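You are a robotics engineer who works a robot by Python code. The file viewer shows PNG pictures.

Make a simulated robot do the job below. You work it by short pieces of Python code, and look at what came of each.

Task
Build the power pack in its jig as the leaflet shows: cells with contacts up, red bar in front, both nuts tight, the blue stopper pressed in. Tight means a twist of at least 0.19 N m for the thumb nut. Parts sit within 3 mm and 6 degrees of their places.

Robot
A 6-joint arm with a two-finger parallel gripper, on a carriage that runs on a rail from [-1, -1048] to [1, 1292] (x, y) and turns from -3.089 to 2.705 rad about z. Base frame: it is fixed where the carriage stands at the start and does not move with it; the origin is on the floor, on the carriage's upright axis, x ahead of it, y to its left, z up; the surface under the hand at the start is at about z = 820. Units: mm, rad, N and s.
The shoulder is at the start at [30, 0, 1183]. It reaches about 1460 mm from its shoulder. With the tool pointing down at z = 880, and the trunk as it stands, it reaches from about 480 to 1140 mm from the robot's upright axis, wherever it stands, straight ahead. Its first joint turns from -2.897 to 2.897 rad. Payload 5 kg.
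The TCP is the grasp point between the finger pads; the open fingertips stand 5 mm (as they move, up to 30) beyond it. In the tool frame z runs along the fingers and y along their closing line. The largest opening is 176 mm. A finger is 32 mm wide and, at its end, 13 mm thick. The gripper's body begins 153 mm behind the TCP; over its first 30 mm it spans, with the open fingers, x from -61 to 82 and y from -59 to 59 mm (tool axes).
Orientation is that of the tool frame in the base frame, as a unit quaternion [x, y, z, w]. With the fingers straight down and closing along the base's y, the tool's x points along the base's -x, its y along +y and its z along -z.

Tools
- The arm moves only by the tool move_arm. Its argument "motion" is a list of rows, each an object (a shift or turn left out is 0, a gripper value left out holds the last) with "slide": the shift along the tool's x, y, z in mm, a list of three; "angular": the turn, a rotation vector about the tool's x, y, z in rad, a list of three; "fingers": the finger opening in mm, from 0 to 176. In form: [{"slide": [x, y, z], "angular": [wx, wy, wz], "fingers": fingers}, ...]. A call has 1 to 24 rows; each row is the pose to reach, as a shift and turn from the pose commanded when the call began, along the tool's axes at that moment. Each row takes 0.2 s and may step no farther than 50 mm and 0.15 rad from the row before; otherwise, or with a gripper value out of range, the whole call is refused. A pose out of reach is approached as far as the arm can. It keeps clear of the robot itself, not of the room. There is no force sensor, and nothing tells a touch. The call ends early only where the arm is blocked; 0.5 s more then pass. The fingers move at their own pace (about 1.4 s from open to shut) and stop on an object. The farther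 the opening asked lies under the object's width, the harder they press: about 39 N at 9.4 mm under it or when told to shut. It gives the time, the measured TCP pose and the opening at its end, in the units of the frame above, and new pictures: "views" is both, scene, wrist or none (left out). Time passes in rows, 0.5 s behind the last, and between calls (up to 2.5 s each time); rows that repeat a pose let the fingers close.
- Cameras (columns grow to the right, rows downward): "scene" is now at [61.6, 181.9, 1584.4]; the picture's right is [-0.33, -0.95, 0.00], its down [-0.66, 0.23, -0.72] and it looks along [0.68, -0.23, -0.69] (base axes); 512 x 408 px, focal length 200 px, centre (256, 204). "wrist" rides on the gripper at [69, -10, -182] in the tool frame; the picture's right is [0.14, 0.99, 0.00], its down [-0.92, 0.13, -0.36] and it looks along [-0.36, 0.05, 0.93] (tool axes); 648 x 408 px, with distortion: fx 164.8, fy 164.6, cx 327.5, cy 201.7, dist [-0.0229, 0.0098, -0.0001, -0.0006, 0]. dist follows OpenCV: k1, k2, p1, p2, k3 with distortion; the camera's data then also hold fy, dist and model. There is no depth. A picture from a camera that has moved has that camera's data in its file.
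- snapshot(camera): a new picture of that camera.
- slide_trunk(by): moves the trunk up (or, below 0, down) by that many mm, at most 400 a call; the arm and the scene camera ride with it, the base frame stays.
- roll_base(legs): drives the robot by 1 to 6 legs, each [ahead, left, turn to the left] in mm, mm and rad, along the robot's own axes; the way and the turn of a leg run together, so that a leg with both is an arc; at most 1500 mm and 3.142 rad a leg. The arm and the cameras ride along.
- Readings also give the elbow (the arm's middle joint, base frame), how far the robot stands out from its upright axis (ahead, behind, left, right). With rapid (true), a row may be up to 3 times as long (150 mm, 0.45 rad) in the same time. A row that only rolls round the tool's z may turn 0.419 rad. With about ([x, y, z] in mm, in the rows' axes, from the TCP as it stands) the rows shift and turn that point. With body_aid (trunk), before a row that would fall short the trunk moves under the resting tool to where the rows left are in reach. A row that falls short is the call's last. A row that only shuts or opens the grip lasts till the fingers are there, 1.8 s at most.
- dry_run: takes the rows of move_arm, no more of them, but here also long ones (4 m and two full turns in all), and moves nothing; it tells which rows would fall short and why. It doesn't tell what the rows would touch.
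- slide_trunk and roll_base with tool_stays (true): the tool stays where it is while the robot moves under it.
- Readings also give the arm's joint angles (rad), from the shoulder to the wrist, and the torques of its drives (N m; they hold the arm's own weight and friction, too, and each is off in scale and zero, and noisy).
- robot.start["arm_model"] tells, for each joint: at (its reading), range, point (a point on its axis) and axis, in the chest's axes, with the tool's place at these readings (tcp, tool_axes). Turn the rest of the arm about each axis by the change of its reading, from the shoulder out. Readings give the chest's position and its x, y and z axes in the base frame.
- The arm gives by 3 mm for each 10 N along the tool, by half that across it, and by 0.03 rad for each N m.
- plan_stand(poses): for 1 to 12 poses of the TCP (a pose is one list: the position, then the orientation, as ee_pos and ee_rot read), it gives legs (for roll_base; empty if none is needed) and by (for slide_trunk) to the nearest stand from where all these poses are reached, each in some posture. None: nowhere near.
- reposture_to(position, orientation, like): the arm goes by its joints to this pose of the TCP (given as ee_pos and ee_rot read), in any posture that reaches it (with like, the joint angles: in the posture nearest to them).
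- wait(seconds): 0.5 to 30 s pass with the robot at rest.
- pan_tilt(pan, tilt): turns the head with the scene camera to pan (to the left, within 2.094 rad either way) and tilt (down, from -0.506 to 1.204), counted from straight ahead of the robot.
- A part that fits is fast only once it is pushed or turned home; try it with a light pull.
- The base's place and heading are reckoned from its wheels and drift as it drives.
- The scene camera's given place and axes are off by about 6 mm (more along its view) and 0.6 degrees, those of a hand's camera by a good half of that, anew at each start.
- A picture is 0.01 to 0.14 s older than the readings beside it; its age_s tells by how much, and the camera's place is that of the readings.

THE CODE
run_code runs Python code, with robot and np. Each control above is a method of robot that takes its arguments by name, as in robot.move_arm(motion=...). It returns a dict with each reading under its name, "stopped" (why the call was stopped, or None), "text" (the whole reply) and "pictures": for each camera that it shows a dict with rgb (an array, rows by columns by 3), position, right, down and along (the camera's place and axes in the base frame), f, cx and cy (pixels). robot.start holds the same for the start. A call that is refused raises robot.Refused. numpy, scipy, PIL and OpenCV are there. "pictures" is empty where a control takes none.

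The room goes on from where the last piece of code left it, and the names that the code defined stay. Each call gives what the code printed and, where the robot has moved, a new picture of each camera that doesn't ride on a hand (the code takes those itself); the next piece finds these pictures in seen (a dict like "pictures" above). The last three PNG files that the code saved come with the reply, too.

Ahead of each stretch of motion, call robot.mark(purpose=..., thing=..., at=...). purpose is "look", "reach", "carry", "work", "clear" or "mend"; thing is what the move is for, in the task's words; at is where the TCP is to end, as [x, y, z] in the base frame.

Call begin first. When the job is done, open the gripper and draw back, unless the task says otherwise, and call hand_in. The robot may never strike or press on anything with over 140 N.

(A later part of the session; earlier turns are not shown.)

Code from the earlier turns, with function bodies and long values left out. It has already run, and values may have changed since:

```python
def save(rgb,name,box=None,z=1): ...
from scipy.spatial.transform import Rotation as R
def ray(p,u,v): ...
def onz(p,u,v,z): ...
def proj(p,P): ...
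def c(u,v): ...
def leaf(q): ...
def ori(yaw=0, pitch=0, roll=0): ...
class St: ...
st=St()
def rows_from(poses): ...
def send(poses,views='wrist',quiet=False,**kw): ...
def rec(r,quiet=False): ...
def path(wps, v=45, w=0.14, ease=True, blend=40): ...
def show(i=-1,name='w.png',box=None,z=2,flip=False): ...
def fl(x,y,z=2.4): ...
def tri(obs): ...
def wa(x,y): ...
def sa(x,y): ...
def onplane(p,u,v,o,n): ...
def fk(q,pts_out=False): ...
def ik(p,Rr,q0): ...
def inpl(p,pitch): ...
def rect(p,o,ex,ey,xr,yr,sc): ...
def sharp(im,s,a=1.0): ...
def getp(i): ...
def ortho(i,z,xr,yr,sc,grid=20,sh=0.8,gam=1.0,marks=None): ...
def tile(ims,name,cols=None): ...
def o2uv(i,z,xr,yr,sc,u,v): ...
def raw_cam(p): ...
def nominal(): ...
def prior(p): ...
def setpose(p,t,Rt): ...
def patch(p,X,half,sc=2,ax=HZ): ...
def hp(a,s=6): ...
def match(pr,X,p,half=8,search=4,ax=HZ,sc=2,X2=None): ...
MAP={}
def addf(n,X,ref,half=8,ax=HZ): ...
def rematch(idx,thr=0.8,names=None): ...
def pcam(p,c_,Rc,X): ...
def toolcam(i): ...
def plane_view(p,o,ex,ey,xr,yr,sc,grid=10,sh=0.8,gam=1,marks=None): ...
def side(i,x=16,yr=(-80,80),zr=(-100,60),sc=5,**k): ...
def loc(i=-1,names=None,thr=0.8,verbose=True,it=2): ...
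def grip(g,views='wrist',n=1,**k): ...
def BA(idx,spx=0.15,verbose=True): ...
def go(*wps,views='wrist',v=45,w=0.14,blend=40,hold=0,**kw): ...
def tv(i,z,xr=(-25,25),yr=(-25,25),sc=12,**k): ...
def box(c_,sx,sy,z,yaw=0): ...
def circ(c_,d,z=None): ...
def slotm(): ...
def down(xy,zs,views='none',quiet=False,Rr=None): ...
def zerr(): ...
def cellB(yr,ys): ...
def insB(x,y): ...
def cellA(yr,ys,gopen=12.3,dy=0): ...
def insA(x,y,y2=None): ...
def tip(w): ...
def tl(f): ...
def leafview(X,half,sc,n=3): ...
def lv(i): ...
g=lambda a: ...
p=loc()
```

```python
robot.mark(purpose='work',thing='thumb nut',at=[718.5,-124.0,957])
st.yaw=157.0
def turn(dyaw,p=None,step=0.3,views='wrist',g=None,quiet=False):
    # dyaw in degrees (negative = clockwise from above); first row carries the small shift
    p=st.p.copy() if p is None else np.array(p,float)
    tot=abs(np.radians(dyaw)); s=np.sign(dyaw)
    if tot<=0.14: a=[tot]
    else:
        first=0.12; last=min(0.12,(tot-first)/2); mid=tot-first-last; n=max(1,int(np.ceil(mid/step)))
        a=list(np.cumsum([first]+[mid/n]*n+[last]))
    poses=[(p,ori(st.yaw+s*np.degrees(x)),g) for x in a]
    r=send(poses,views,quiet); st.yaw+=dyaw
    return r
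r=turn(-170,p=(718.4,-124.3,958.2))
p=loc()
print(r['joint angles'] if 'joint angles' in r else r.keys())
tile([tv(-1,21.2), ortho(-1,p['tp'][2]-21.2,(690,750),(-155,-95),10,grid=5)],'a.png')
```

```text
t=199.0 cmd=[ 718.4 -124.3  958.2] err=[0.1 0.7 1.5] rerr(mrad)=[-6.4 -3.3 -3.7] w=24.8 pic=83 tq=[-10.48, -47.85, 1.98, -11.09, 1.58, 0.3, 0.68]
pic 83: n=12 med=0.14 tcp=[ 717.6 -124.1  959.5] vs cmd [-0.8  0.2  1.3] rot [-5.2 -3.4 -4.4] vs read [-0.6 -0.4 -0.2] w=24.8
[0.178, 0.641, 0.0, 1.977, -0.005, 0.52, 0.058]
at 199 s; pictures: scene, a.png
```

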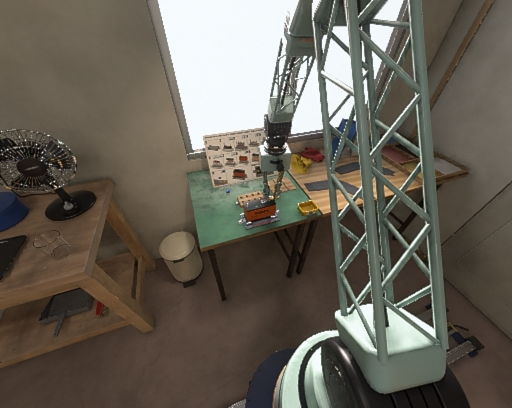

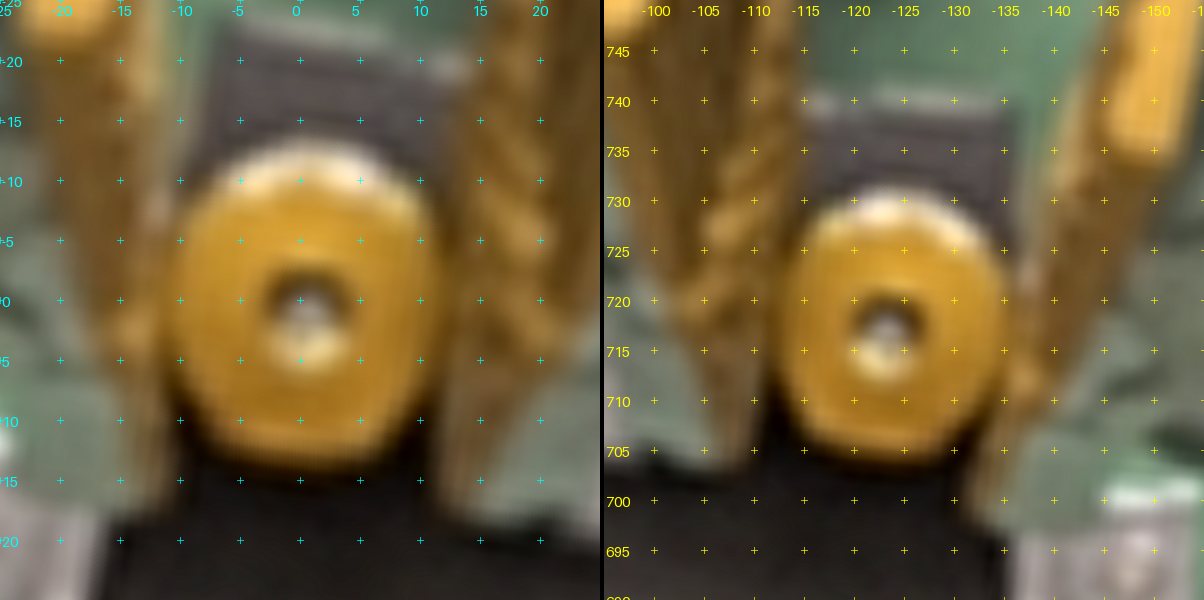

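```python
r=turn(-165,p=(718.4,-124.3,957.4))
p=loc()
print(r['joint angles'])
tile([tv(-1,21.2), ortho(-1,p['tp'][2]-21.2,(690,750),(-155,-95),10,grid=5)],'a.png')
```

```text
t=201.6 cmd=[ 718.4 -124.3  957.4] err=[-0.4  0.8  1.8] rerr(mrad)=[-0.   2.  -2.9] w=24.8 pic=84 tq=[-9.22, -49.89, 0.39, -10.51, 0.89, -0.32, 0.4]
pic 84: n=13 med=0.20 tcp=[ 718.1 -123.1  959.7] vs cmd [-0.3  1.2  2.3] rot [ 0.3  3.  -3.6] vs read [-0.5 -0.2  0.1] w=24.8
[0.178, 0.642, 0.0, 1.976, -0.002, 0.527, 2.932]
at 202 s; pictures: scene, a.png
```

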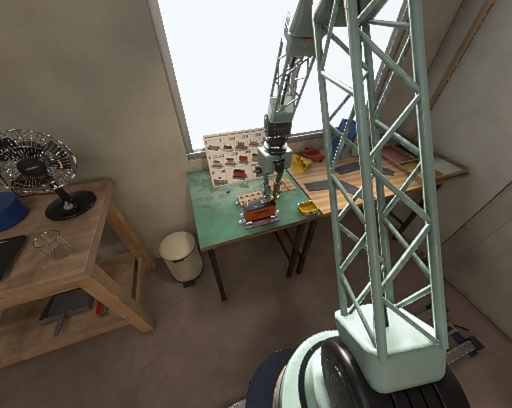

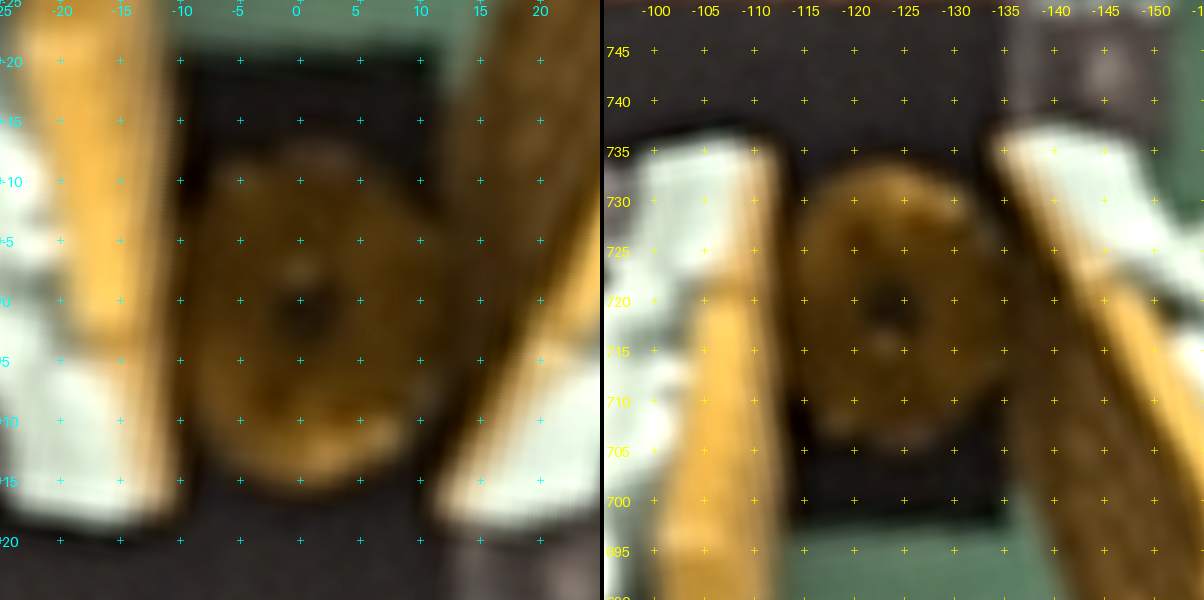

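```python
robot.mark(purpose='work',thing='thumb nut',at=[718.4,-124.2,957.4])
r=grip(33); p=loc(); i0=len(st.pics)-1
r=turn(+335,step=0.41); p=loc()
print(r['joint angles'])
tile([ortho(i,z,(695,745),(-150,-100),10,grid=5,gam=0.7,marks=[circ([718.3,-123.7,z],24)]) for i in (i0,-1) for z in (938.5,934)],'a.png',4)
```

```text
t=202.3 cmd=[ 718.4 -124.3  957.4] err=[-0.7 -0.1  1.1] rerr(mrad)=[-0.1  4.  -2.9] w=33.0 pic=85 tq=[-10.54, -51.29, 1.21, -10.59, 1.06, 0.14, 0.66]
pic 85: n=12 med=0.17 tcp=[ 718.1 -123.3  958.1] vs cmd [-0.3  1.   0.7] rot [-0.1  3.6 -3.5] vs read [ 0.4 -0.1  0.5] w=33.0
t=206.8 cmd=[ 718.4 -124.3  957.4] err=[-0.5  0.  -1.2] rerr(mrad)=[-0.  -0.   4.7] w=33.0 pic=86 tq=[-9.37, -51.39, 2.17, -11.17, 1.16, 0.2, 0.65]
pic 86: n=13 med=0.32 tcp=[ 718.8 -123.6  957.3] vs cmd [ 0.4  0.7 -0.1] rot [0.3 1.  5.3] vs read [-0.1  0.3  0.3] w=33.0
[0.178, 0.644, 0.0, 1.976, 0.0, 0.522, -2.923]
at 207 s; pictures: scene
```

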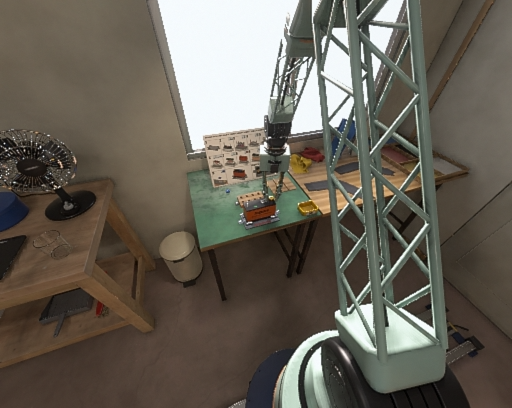

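View /workdir/runs/start0/a.png

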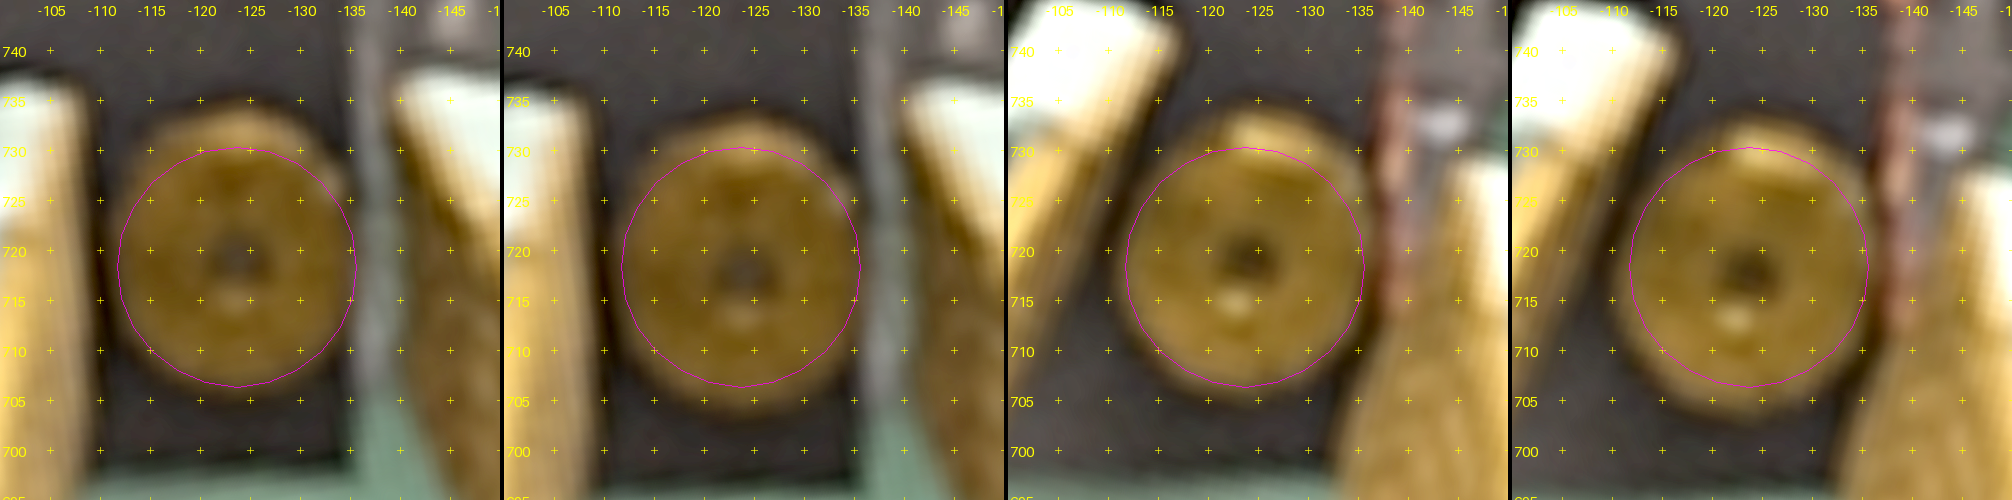

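```python
robot.mark(purpose='work',thing='thumb nut',at=[718.4,-124.2,957])
P=np.array([718.3,-124.3,959.8])
r=send([(P,st.R,None),(P,st.R,17)],views='wrist'); p=loc(); ig=len(st.pics)-1
r=turn(-170,p=(718.3,-124.3,957.3),step=0.35); p=loc()
print(r['joint angles'])
tile([tv(ig,21.2), tv(-1,21.2)],'a.png')
```

```text
t=207.6 cmd=[ 718.3 -124.3  959.8] err=[-0.4 -0.8 -0.4] rerr(mrad)=[-0.  -0.   2.7] w=23.9 pic=87 tq=[-9.0, -49.82, 2.0, -10.85, 1.33, 0.18, 0.49]
pic 87: n=13 med=0.22 tcp=[ 718.6 -123.5  960. ] vs cmd [0.3 0.8 0.2] rot [0.1 0.7 2. ] vs read [0.  0.6 0.2] w=23.9
t=210.1 cmd=[ 718.3 -124.3  957.3] err=[ 0.3 -0.3  2.4] rerr(mrad)=[-2.4 -3.7 -1.7] w=23.9 pic=88 tq=[-8.81, -47.71, 1.28, -10.34, 1.29, -0.07, 0.4]
pic 88: n=12 med=0.25 tcp=[ 718.2 -124.4  959. ] vs cmd [-0.1 -0.1  1.7] rot [-2.4 -1.4 -1.5] vs read [-0.6 -0.  -0.7] w=23.9
[0.178, 0.642, 0.0, 1.976, -0.003, 0.524, 0.052]
at 210 s; pictures: scene, a.png
```

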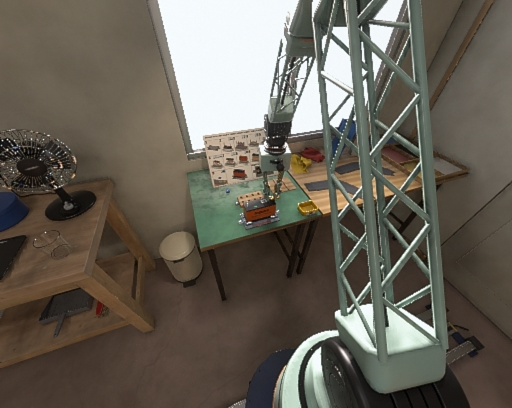

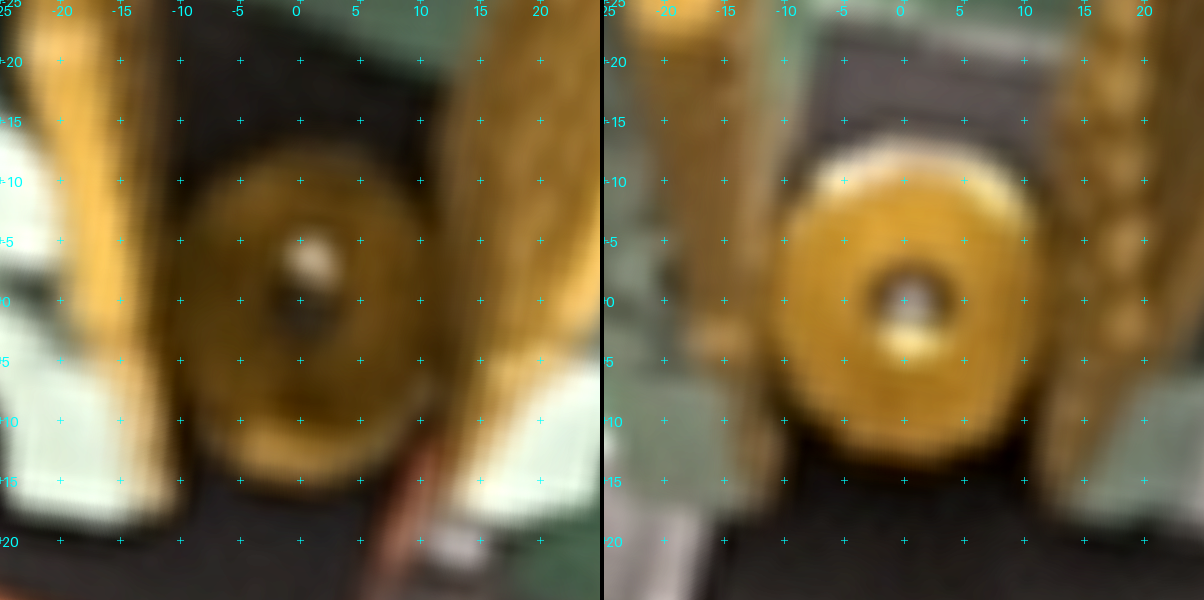

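```python
r=turn(-165,p=(718.3,-124.3,957.0),step=0.35); p=loc()
print(r['joint angles'])
tile([tv(i,21.2,gam=.7) for i in (82,84,87,89)],'a.png',2)
```

```text
t=212.7 cmd=[ 718.3 -124.3  957. ] err=[-0.2  0.1  2.2] rerr(mrad)=[-2.   2.  -0.9] w=23.9 pic=89 tq=[-9.35, -47.26, 1.82, -9.63, 1.25, -0.06, 0.48]
pic 89: n=13 med=0.26 tcp=[ 718.3 -123.1  959. ] vs cmd [-0.   1.2  2. ] rot [-1.4  2.9  0.2] vs read [-0.3  0.8  0.1] w=23.9
[0.178, 0.642, 0.0, 1.974, -0.003, 0.527, 2.934]
at 213 s; pictures: scene, a.png
```

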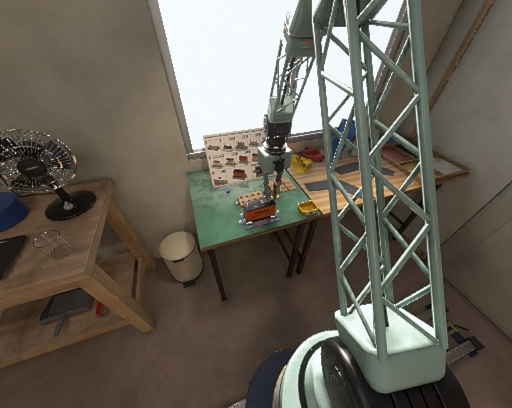

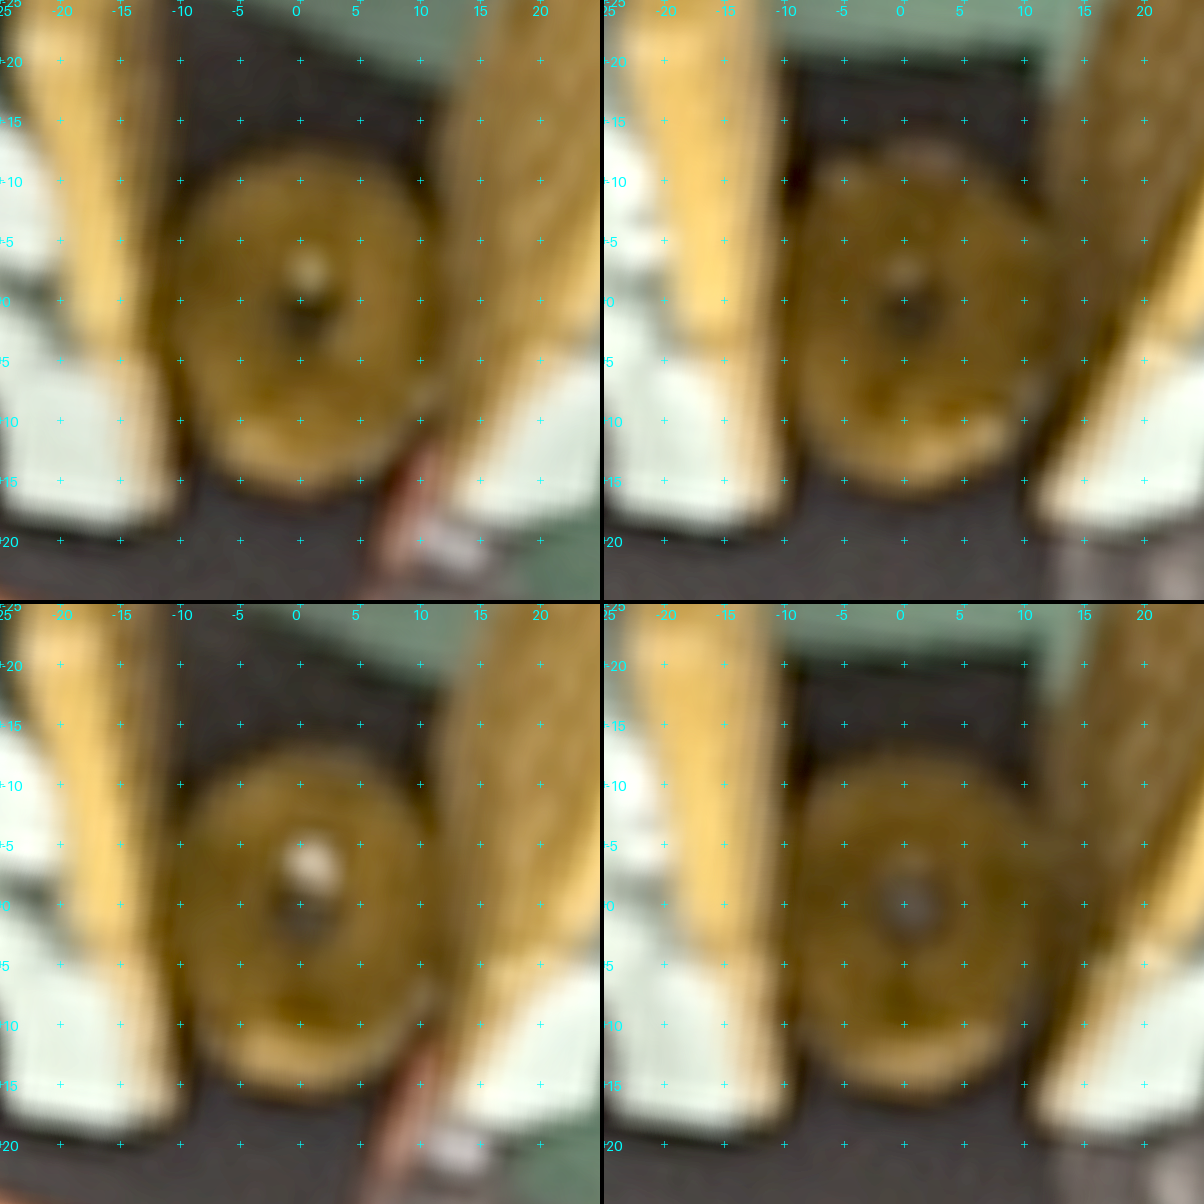

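```python
def stroke(xy,zg,zp,gr=19,ang=335,back=True,step=0.38):
    P=np.array([xy[0],xy[1],zg])
    if back:
        grip(33,views='none',quiet=True)
        turn(+ang,p=P,step=0.41,views='none',quiet=True)
    grip(gr,views='wrist'); p0=loc()
    r=turn(-ang,p=(xy[0],xy[1],zp),step=step); p=loc()
    print(r['joint angles'], 'dz',p['tp'][2]-p0['tp'][2])
    return r
robot.mark(purpose='work',thing='thumb nut',at=[718.3,-124.2,957.3])
r=stroke((718.3,-124.3),959.0,957.3)
n=len(st.pics)
tile([tv(i,21.2,gam=.7) for i in (87,89,n-2,n-1)],'a.png',2)
```

```text
t=218.2 cmd=[ 718.3 -124.3  959. ] err=[-0.8 -1.1 -0.6] rerr(mrad)=[-1.6  2.4  4.7] w=25.0 pic=90 tq=[-9.04, -51.95, 2.17, -10.67, 1.09, 0.47, 0.52]
pic 90: n=14 med=0.27 tcp=[ 718.6 -123.6  958.5] vs cmd [ 0.3  0.7 -0.5] rot [-1.   1.7  3.1] vs read [0.4 0.3 0.1] w=25.0
t=222.6 cmd=[ 718.3 -124.3  957.3] err=[-0.6  0.2 -0.6] rerr(mrad)=[-2.1  4.  -2.9] w=25.0 pic=91 tq=[-9.56, -50.35, 1.44, -11.91, 1.27, 0.16, 0.38]
pic 91: n=13 med=0.21 tcp=[ 718.3 -123.2  958. ] vs cmd [0.  1.1 0.7] rot [-1.3  2.3 -2.8] vs read [0.5 0.3 0.4] w=25.0
[0.178, 0.644, 0.0, 1.976, -0.003, 0.524, 2.936] dz -0.5727997113749552
at 223 s; pictures: scene, a.png
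```

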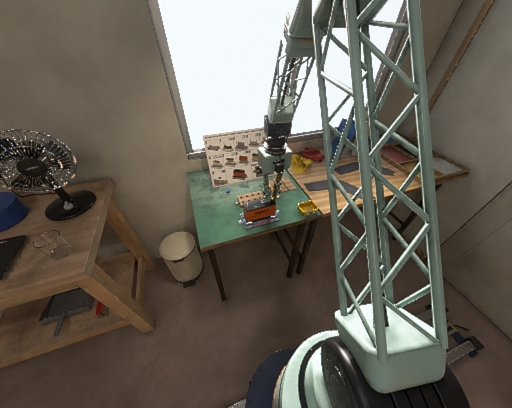

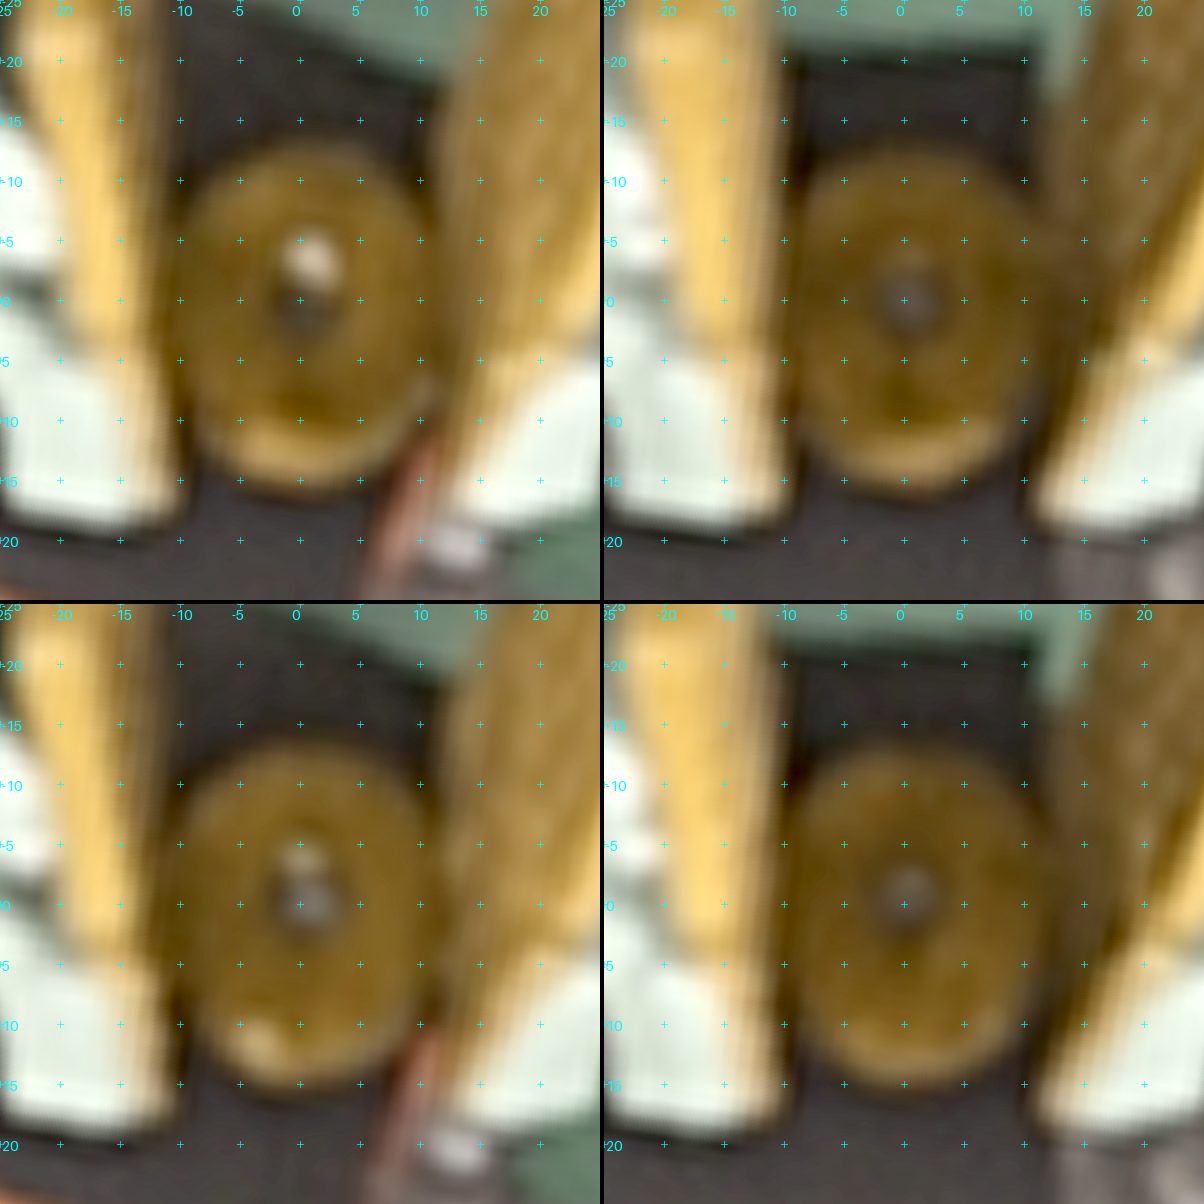

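```python
r=stroke((718.3,-124.3),958.8,957.2)
n=len(st.pics)
tile([tv(i,21.2,gam=.7) for i in (n-4,n-3,n-2,n-1)],'a.png',2)
```

```text
t=228.2 cmd=[ 718.3 -124.3  958.8] err=[0.9 0.7 0.2] rerr(mrad)=[2.8 3.5 0.8] w=24.8 pic=92 tq=[-8.9, -51.33, 2.18, -10.8, 1.15, 0.03, 0.57]
pic 92: n=13 med=0.23 tcp=[ 719.2 -123.3  959.1] vs cmd [0.9 1.  0.3] rot [ 3.4  3.8 -0.5] vs read [-0.3 -0.   0.1] w=24.8
t=232.7 cmd=[ 718.3 -124.3  957.2] err=[0.  0.2 0.7] rerr(mrad)=[ 0.   0.  -2.9] w=24.8 pic=93 tq=[-8.87, -51.45, 1.16, -11.35, 0.92, -0.42, 0.62]
pic 93: n=13 med=0.29 tcp=[ 718.4 -123.2  958.4] vs cmd [0.1 1.1 1.2] rot [ 1.7  0.2 -2.7] vs read [0.1 0.7 0.2] w=24.8
[0.178, 0.642, 0.0, 1.977, 0.002, 0.522, 2.93] dz -0.7219280978011966
at 233 s; pictures: scene, a.png
```

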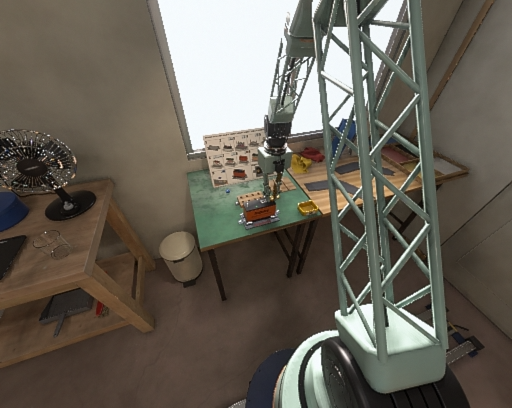

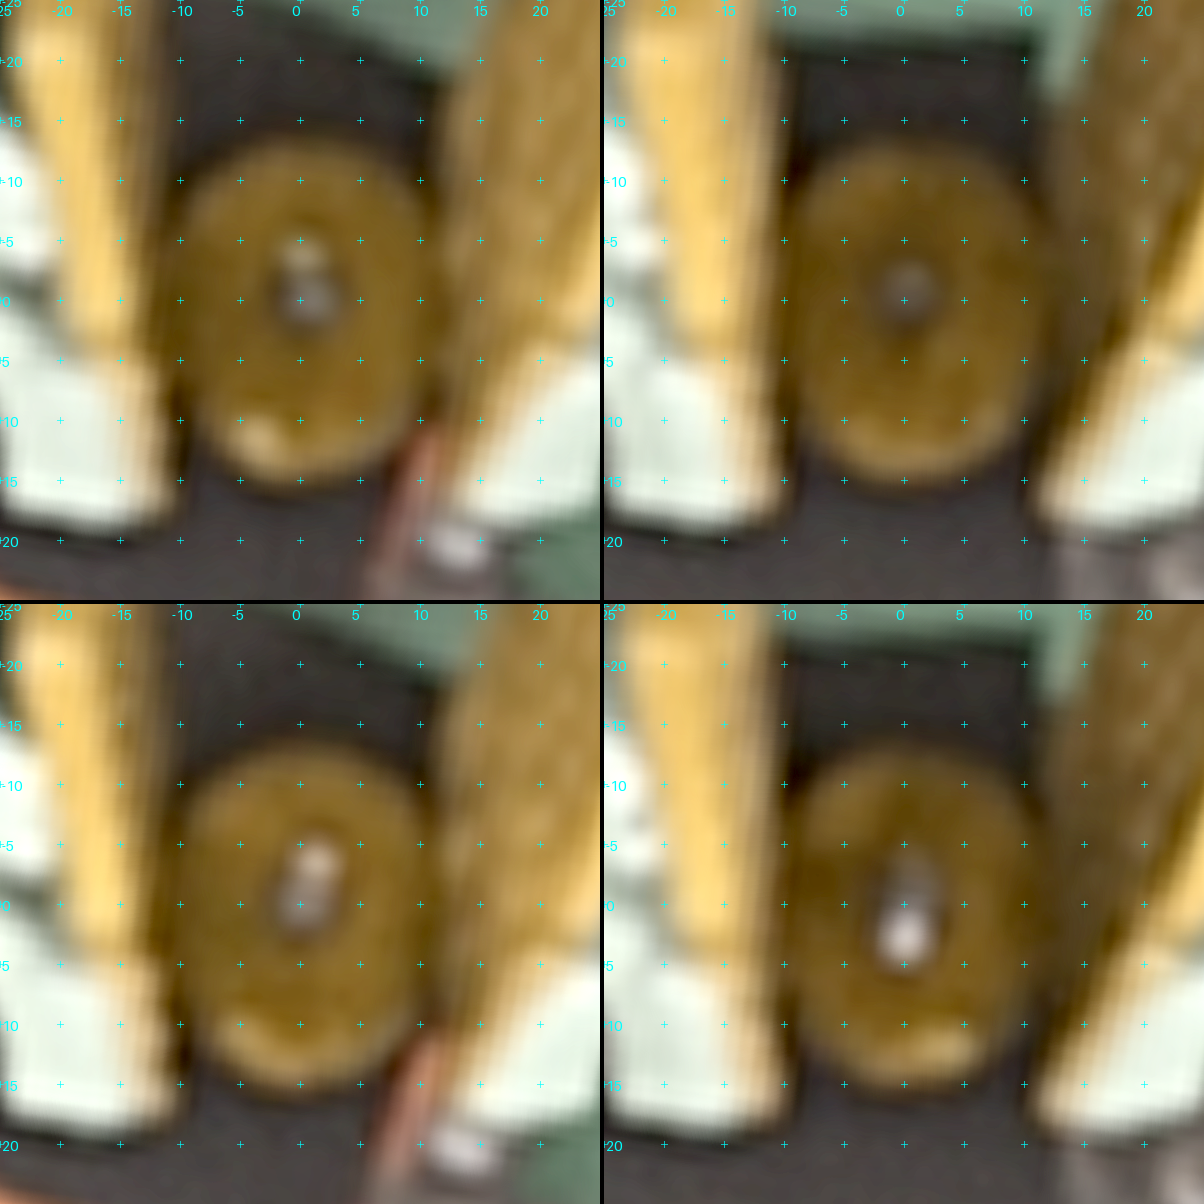

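```python
def lag():
    # yaw lag of the tool behind its aim (mrad), positive = held back from a clockwise turn
    return (R.from_quat(st.r['ee_rot'])*st.R.inv()).as_rotvec()[2]*1000
def last_stroke(xy,zg,zp,parts,gr=19,back=335):
    P=np.array([xy[0],xy[1],zg])
    if back:
        grip(33,views='none',quiet=True)
        turn(+back,p=P,step=0.41,views='none',quiet=True)
        grip(gr,views='wrist'); loc()
    for a in parts:
        r=turn(-a,p=(xy[0],xy[1],zp),step=0.33); p=loc()
        print('   lag',round(lag(),1),'tq7',r['joint torques'][6],'q7',r['joint angles'][6])
        if lag()>4.5: return True
    return False
print(last_stroke((718.3,-124.2),958.5,957.2,[115,110,110]))
n=len(st.pics)
tile([tv(i,21.2,gam=.7) for i in (n-4,n-3,n-2,n-1)],'a.png',2)
```

```text
t=238.6 cmd=[ 718.3 -124.2  958.5] err=[-1.8  0.3 -0.5] rerr(mrad)=[-2.   0.4  2.7] w=24.1 pic=94 tq=[-9.19, -50.85, 1.26, -11.15, 1.27, 0.16, 0.49]
pic 94: n=13 med=0.38 tcp=[ 718.3 -123.5  958.7] vs cmd [-0.   0.7  0.2] rot [-1.3 -2.1  1.1] vs read [1.  0.2 0.6] w=24.1
t=240.5 cmd=[ 718.3 -124.2  957.2] err=[-0.7  0.6  0.7] rerr(mrad)=[-1.4  3.7  9.8] w=24.1 pic=95 tq=[-8.43, -50.23, 1.44, -11.2, 1.16, 0.18, 0.47]
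pic 95: n=21 med=0.26 tcp=[ 717.4 -124.3  957.6] vs cmd [-0.9 -0.1  0.4] rot [-2.2  3.   8.8] vs read [-0.5 -0.1 -0.5] w=24.1
   lag 9.8 tq7 0.47 q7 -0.915
True
at 240 s; pictures: scene, a.png
```

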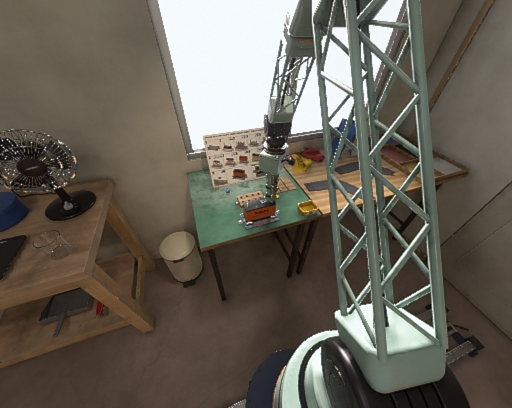

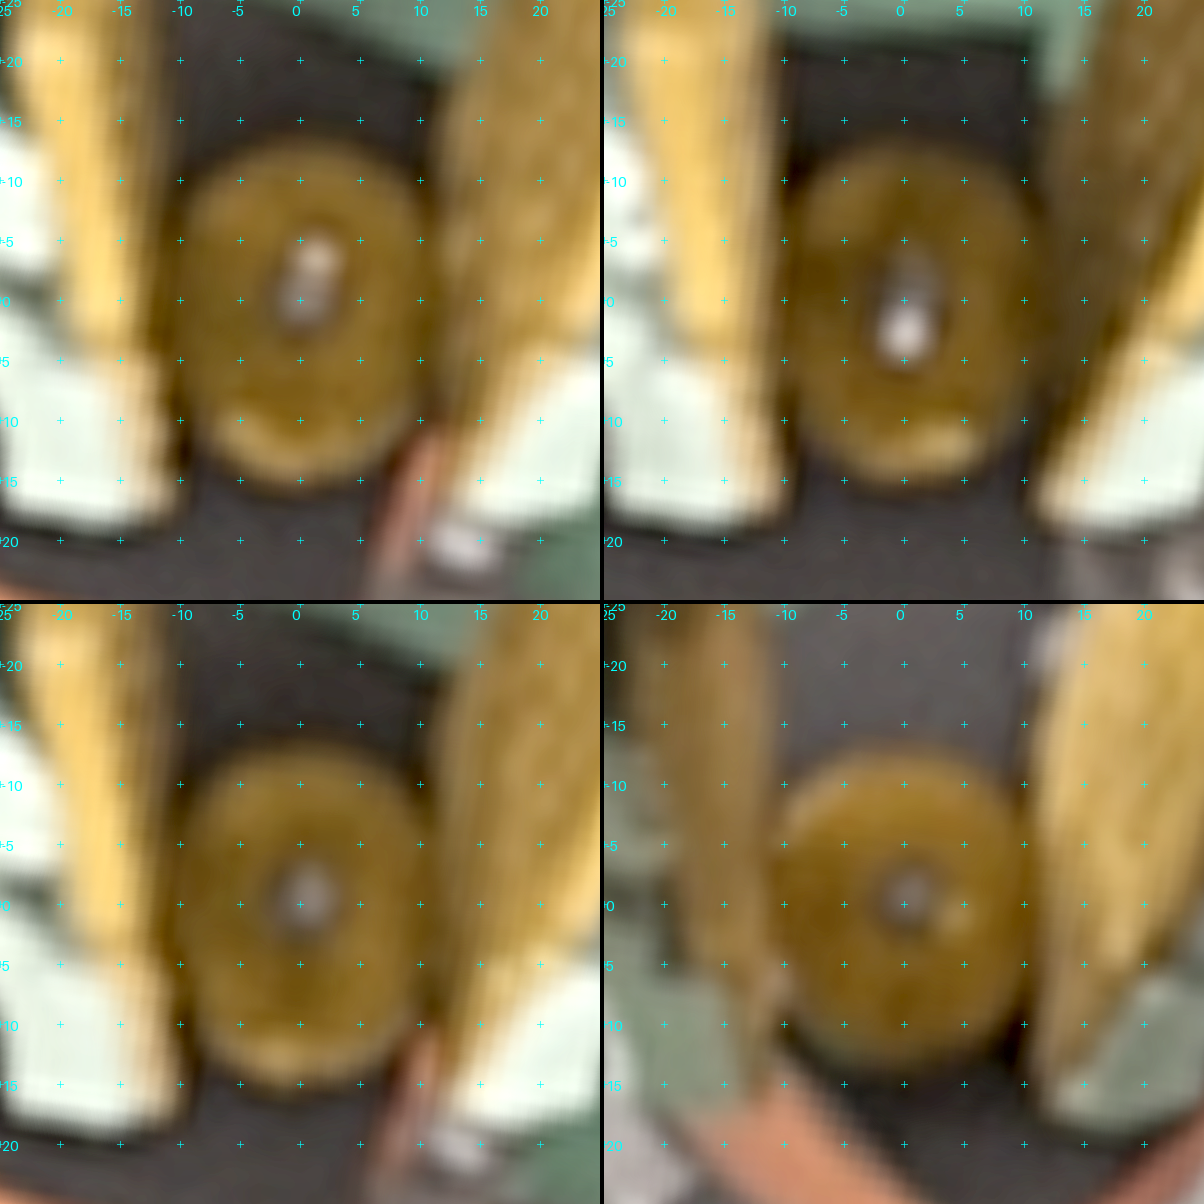

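```python
r=turn(-60,step=0.3); p=loc()
print('   lag',round(lag(),1),'tq7',r['joint torques'][6],'q7',r['joint angles'][6])
n=len(st.pics)
tile([tv(i,21.2,gam=.7) for i in (n-2,n-1)],'a.png',2)
```

```text
t=242.0 cmd=[ 718.3 -124.2  957.2] err=[-0.3  0.3  0.7] rerr(mrad)=[ 2.  -0.3  2.9] w=25.4 pic=96 tq=[-8.34, -51.09, 1.73, -10.11, 1.06, -0.24, 0.59]
pic 96: n=13 med=0.18 tcp=[ 717.6 -124.2  957.4] vs cmd [-0.7 -0.   0.2] rot [ 1.4 -0.8  1.6] vs read [ 0.3 -0.8  0.2] w=25.4
   lag 2.9 tq7 0.59 q7 0.131
at 242 s; pictures: scene, a.png
```

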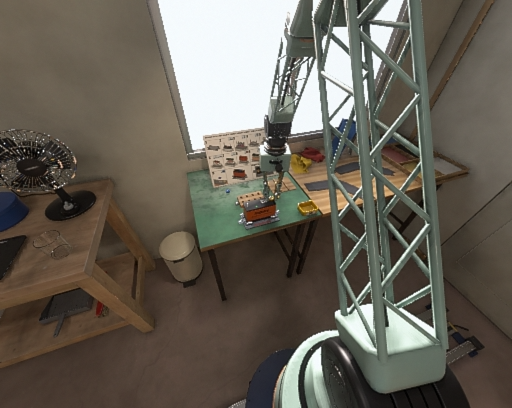

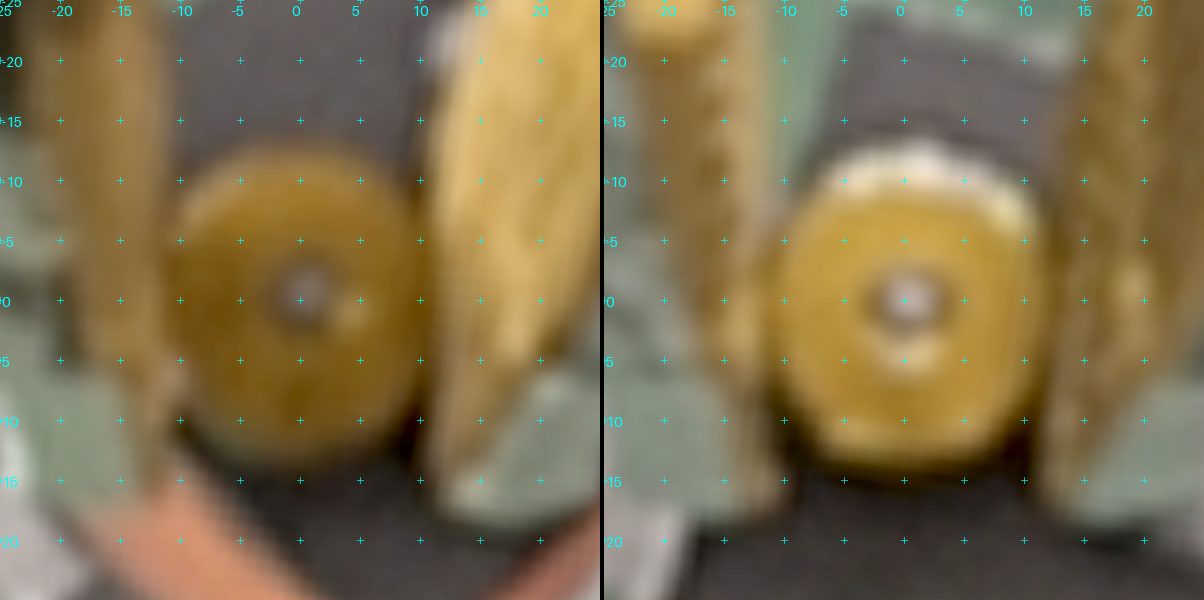

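```python
r=grip(13,views='none'); print('   lag',round(lag(),1),'tq7',r['joint torques'][6])
def twist(deg,n):
    poses=[(st.p,ori(st.yaw-deg*(k+1)/n),None) for k in range(n)]
    r=send(poses,'wrist'); st.yaw-=deg; p=loc()
    print('   lag',round(lag(),1),'tq7',r['joint torques'][6],'q7',r['joint angles'][6],'w',r['width'])
    return r
r=twist(20,4)
```

```text
t=242.5 cmd=[ 718.3 -124.2  957.2] err=[-0.2  0.3  0.7] rerr(mrad)=[2.3 1.7 1. ] w=24.9 pic=None tq=[-9.33, -51.21, 1.21, -11.81, 1.09, 0.35, 0.55]
   lag 1.0 tq7 0.55
t=243.7 cmd=[ 718.3 -124.2  957.2] err=[-0.2  0.2  0.7] rerr(mrad)=[0.7 1.9 7.7] w=24.0 pic=97 tq=[-9.22, -51.09, 1.93, -11.01, 1.64, 0.05, 0.59]
pic 97: n=14 med=0.25 tcp=[ 717.4 -124.2  958. ] vs cmd [-0.9  0.   0.8] rot [-0.1  1.5  7.4] vs read [-0.5 -0.3 -0.2] w=24.0
   lag 7.7 tq7 0.59 q7 0.476 w 24.0
at 244 s; pictures: scene
```

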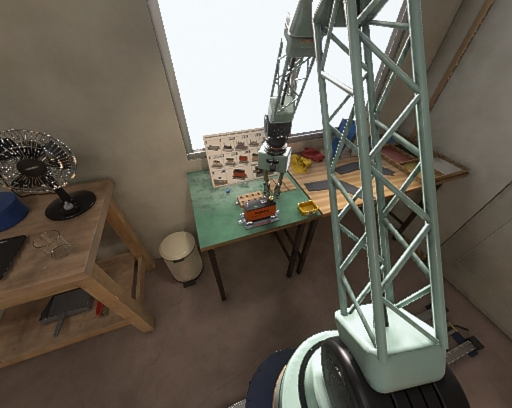

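```python
r=twist(14,4)
```

```text
t=244.8 cmd=[ 718.3 -124.2  957.2] err=[-0.8 -1.6  1.5] rerr(mrad)=[-0.9  2.7 16.1] w=24.0 pic=98 tq=[-8.77, -49.15, 1.76, -10.88, 1.61, 0.14, 1.04]
pic 98: n=15 med=0.15 tcp=[ 717.3 -124.2  957.9] vs cmd [-1.  -0.   0.7] rot [-0.8  1.4 15.1] vs read [-0.   0.3 -0.3] w=24.0
   lag 16.1 tq7 1.04 q7 0.716 w 24.0
at 245 s; pictures: scene
```

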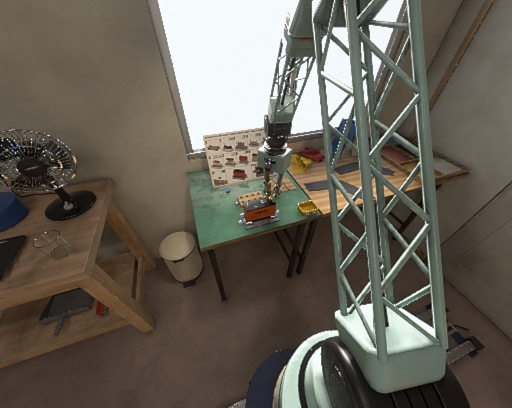

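```python
for k in range(3):
    s=robot.snapshot(camera='wrist'); print(s.get('joint torques'), s.get('width'))
print(MAP['nut1']['X'], sorted(MAP['nut1']['obs'])[-12:], {k:v for k,v in MAP['nut1'].items() if k not in('obs','X','patch','tmpl')}.keys())
for i in range(73,79):
    p=st.pics[i]; print(i,p['tp'] if 'tp' in p else None, np.degrees((p['R']*ori(0).inv()).as_rotvec()[2]),p['w'])
ims=[ortho(i,833.6,(770,880),(-260,-150),5,grid=10,marks=[circ([822,-208.5,833.6],24)]) for i in (75,76,96,98)]
tile(ims,'a.png',2)
```

```text
None None
None None
None None
[ 822.  -208.5  833.5] [85, 86, 87, 89, 90, 91, 92, 93, 94, 95, 97, 98] dict_keys(['ref', 'half', 'ax', 'uv'])
73 [718.  -64.6 945.8] 89.69999999999999 59.8
74 [718.5 -62.9 945.6] 89.8 59.8
75 [719.5 -64.7 945.9] 89.8 59.8
76 [ 701.2 -227.5  900.5] 145.0 38.0
77 [ 700.8 -231.   854.9] 145.0 24.8
78 [ 717.7 -122.4  976.6] 157.0 24.8
at 245 s; pictures: a.png
```

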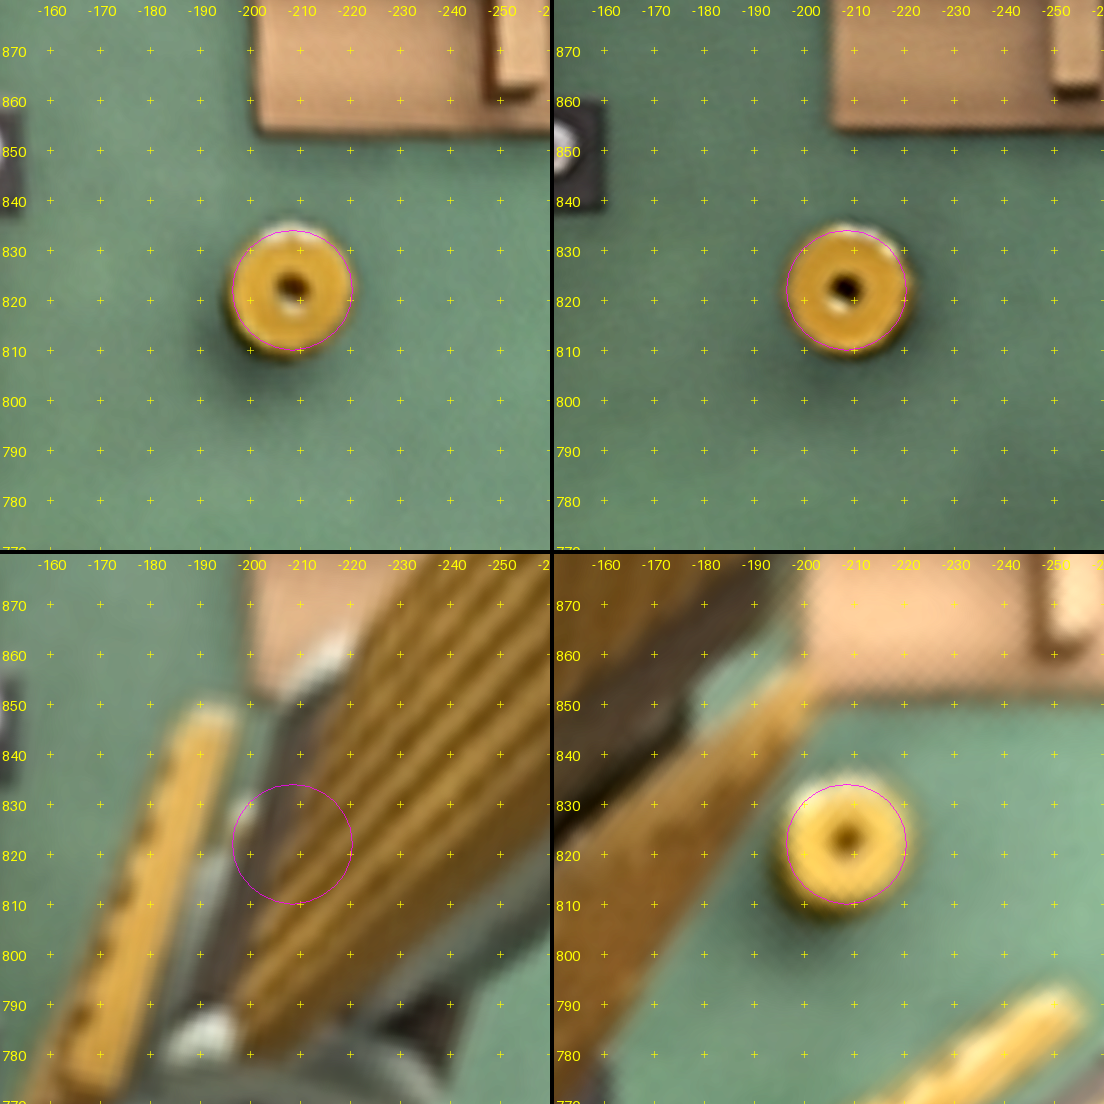

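```python
robot.mark(purpose='clear',thing='thumb nut',at=[718.3,-124.2,982])
grip(38,views='none')
robot.mark(purpose='reach',thing='thumb nut',at=[822.3,-208.4,855])
r=go(((718.3,-124.2,984),st.R,None),((797,-188,968),ori(-5),None),((822.2,-208.5,905),ori(12),None),((822.2,-208.5,872),ori(12),None),v=35,blend=18)
st.yaw=12.0
p=loc()
tile([ortho(-1,833.6,(790,860),(-243,-173),8,grid=5,marks=[circ([822.3,-208.4,833.6],24)]), ortho(-1,934,(690,750),(-155,-95),8,grid=5,marks=[circ([718.3,-123.8,934],24)])],'a.png',2)
```

```text
t=245.5 cmd=[ 718.3 -124.2  957.2] err=[-1.3 -0.7 -0.5] rerr(mrad)=[-0.9  2.7 -0.9] w=38.1 pic=None tq=[-9.17, -50.59, 2.04, -11.08, 1.34, 0.06, 0.66]
t=248.4 cmd=[ 822.2 -208.5  872. ] err=[-0.8  0.5  1.1] rerr(mrad)=[ 2.2 -1.8 -1.2] w=38.1 pic=99 tq=[-9.75, -61.26, 1.91, -10.84, 1.01, 0.15, 0.57]
pic 99: n=11 med=0.26 tcp=[ 821.9 -208.4  872.7] vs cmd [-0.3  0.1  0.7] rot [ 1.2 -3.1  0.5] vs read [ 0.2 -0.2 -0.5] w=38.1
at 248 s; pictures: scene, a.png
```

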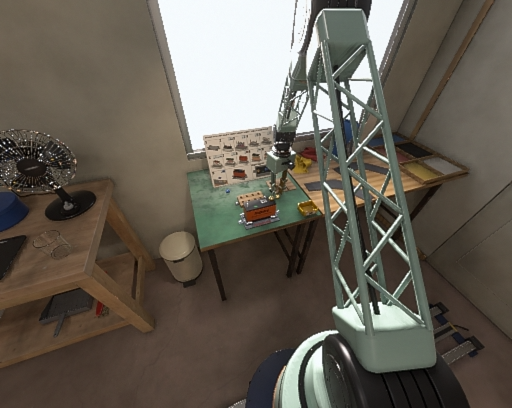

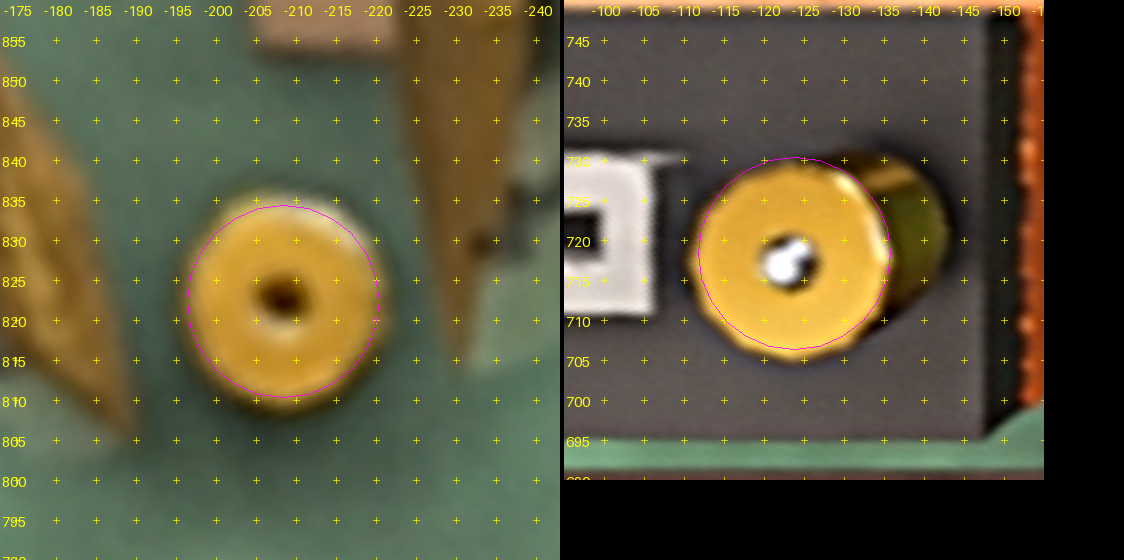

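```python
r=down((822.3,-208.5),[864,858,855],views='wrist'); p=loc()
MAP['nut1']['until']=len(st.pics)-1
print({k:(v.get('until')) for k,v in MAP.items() if 'until' in v})
tile([tv(-1,21.2), ortho(-1,833.6,(795,850),(-236,-181),10,grid=5,marks=[circ([p['tp'][0],p['tp'][1],833.6],24)])],'a.png',2)
```

```text
t=249.3 cmd=[ 822.3 -208.5  855. ] err=[ 1.  -0.5 -1.4] rerr(mrad)=[ 2.2 -1.8 -1.2] w=38.1 pic=100 tq=[-9.49, -62.4, 1.75, -12.79, 1.09, 0.38, 0.58]
pic 100: n=11 med=0.37 tcp=[ 822.9 -208.6  854.8] vs cmd [ 0.6 -0.1 -0.2] rot [ 1.5 -3.3 -0.6] vs read [ 0.4 -0.1  0. ] w=38.1
{'lidL': 69, 'lidR': 69, 'port': 69, 'led': 69, 'sp1': 37, 'sp2': 40, 'nut1': 100, 'pcbL': 60, 'pcbR': 60, 'sock': 60, 'whF': 44, 'bkL': 54, 'pcbchip': 60, 'pcbdots': 60, 'wh1': 44, 'wh2': 44, 'wh3': 44, 'slots': 6, 'nut2': 77, 'redL': 49, 'redL2': 49, 'bkL2': 54, 'whN': 44}
at 249 s; pictures: scene, a.png
```

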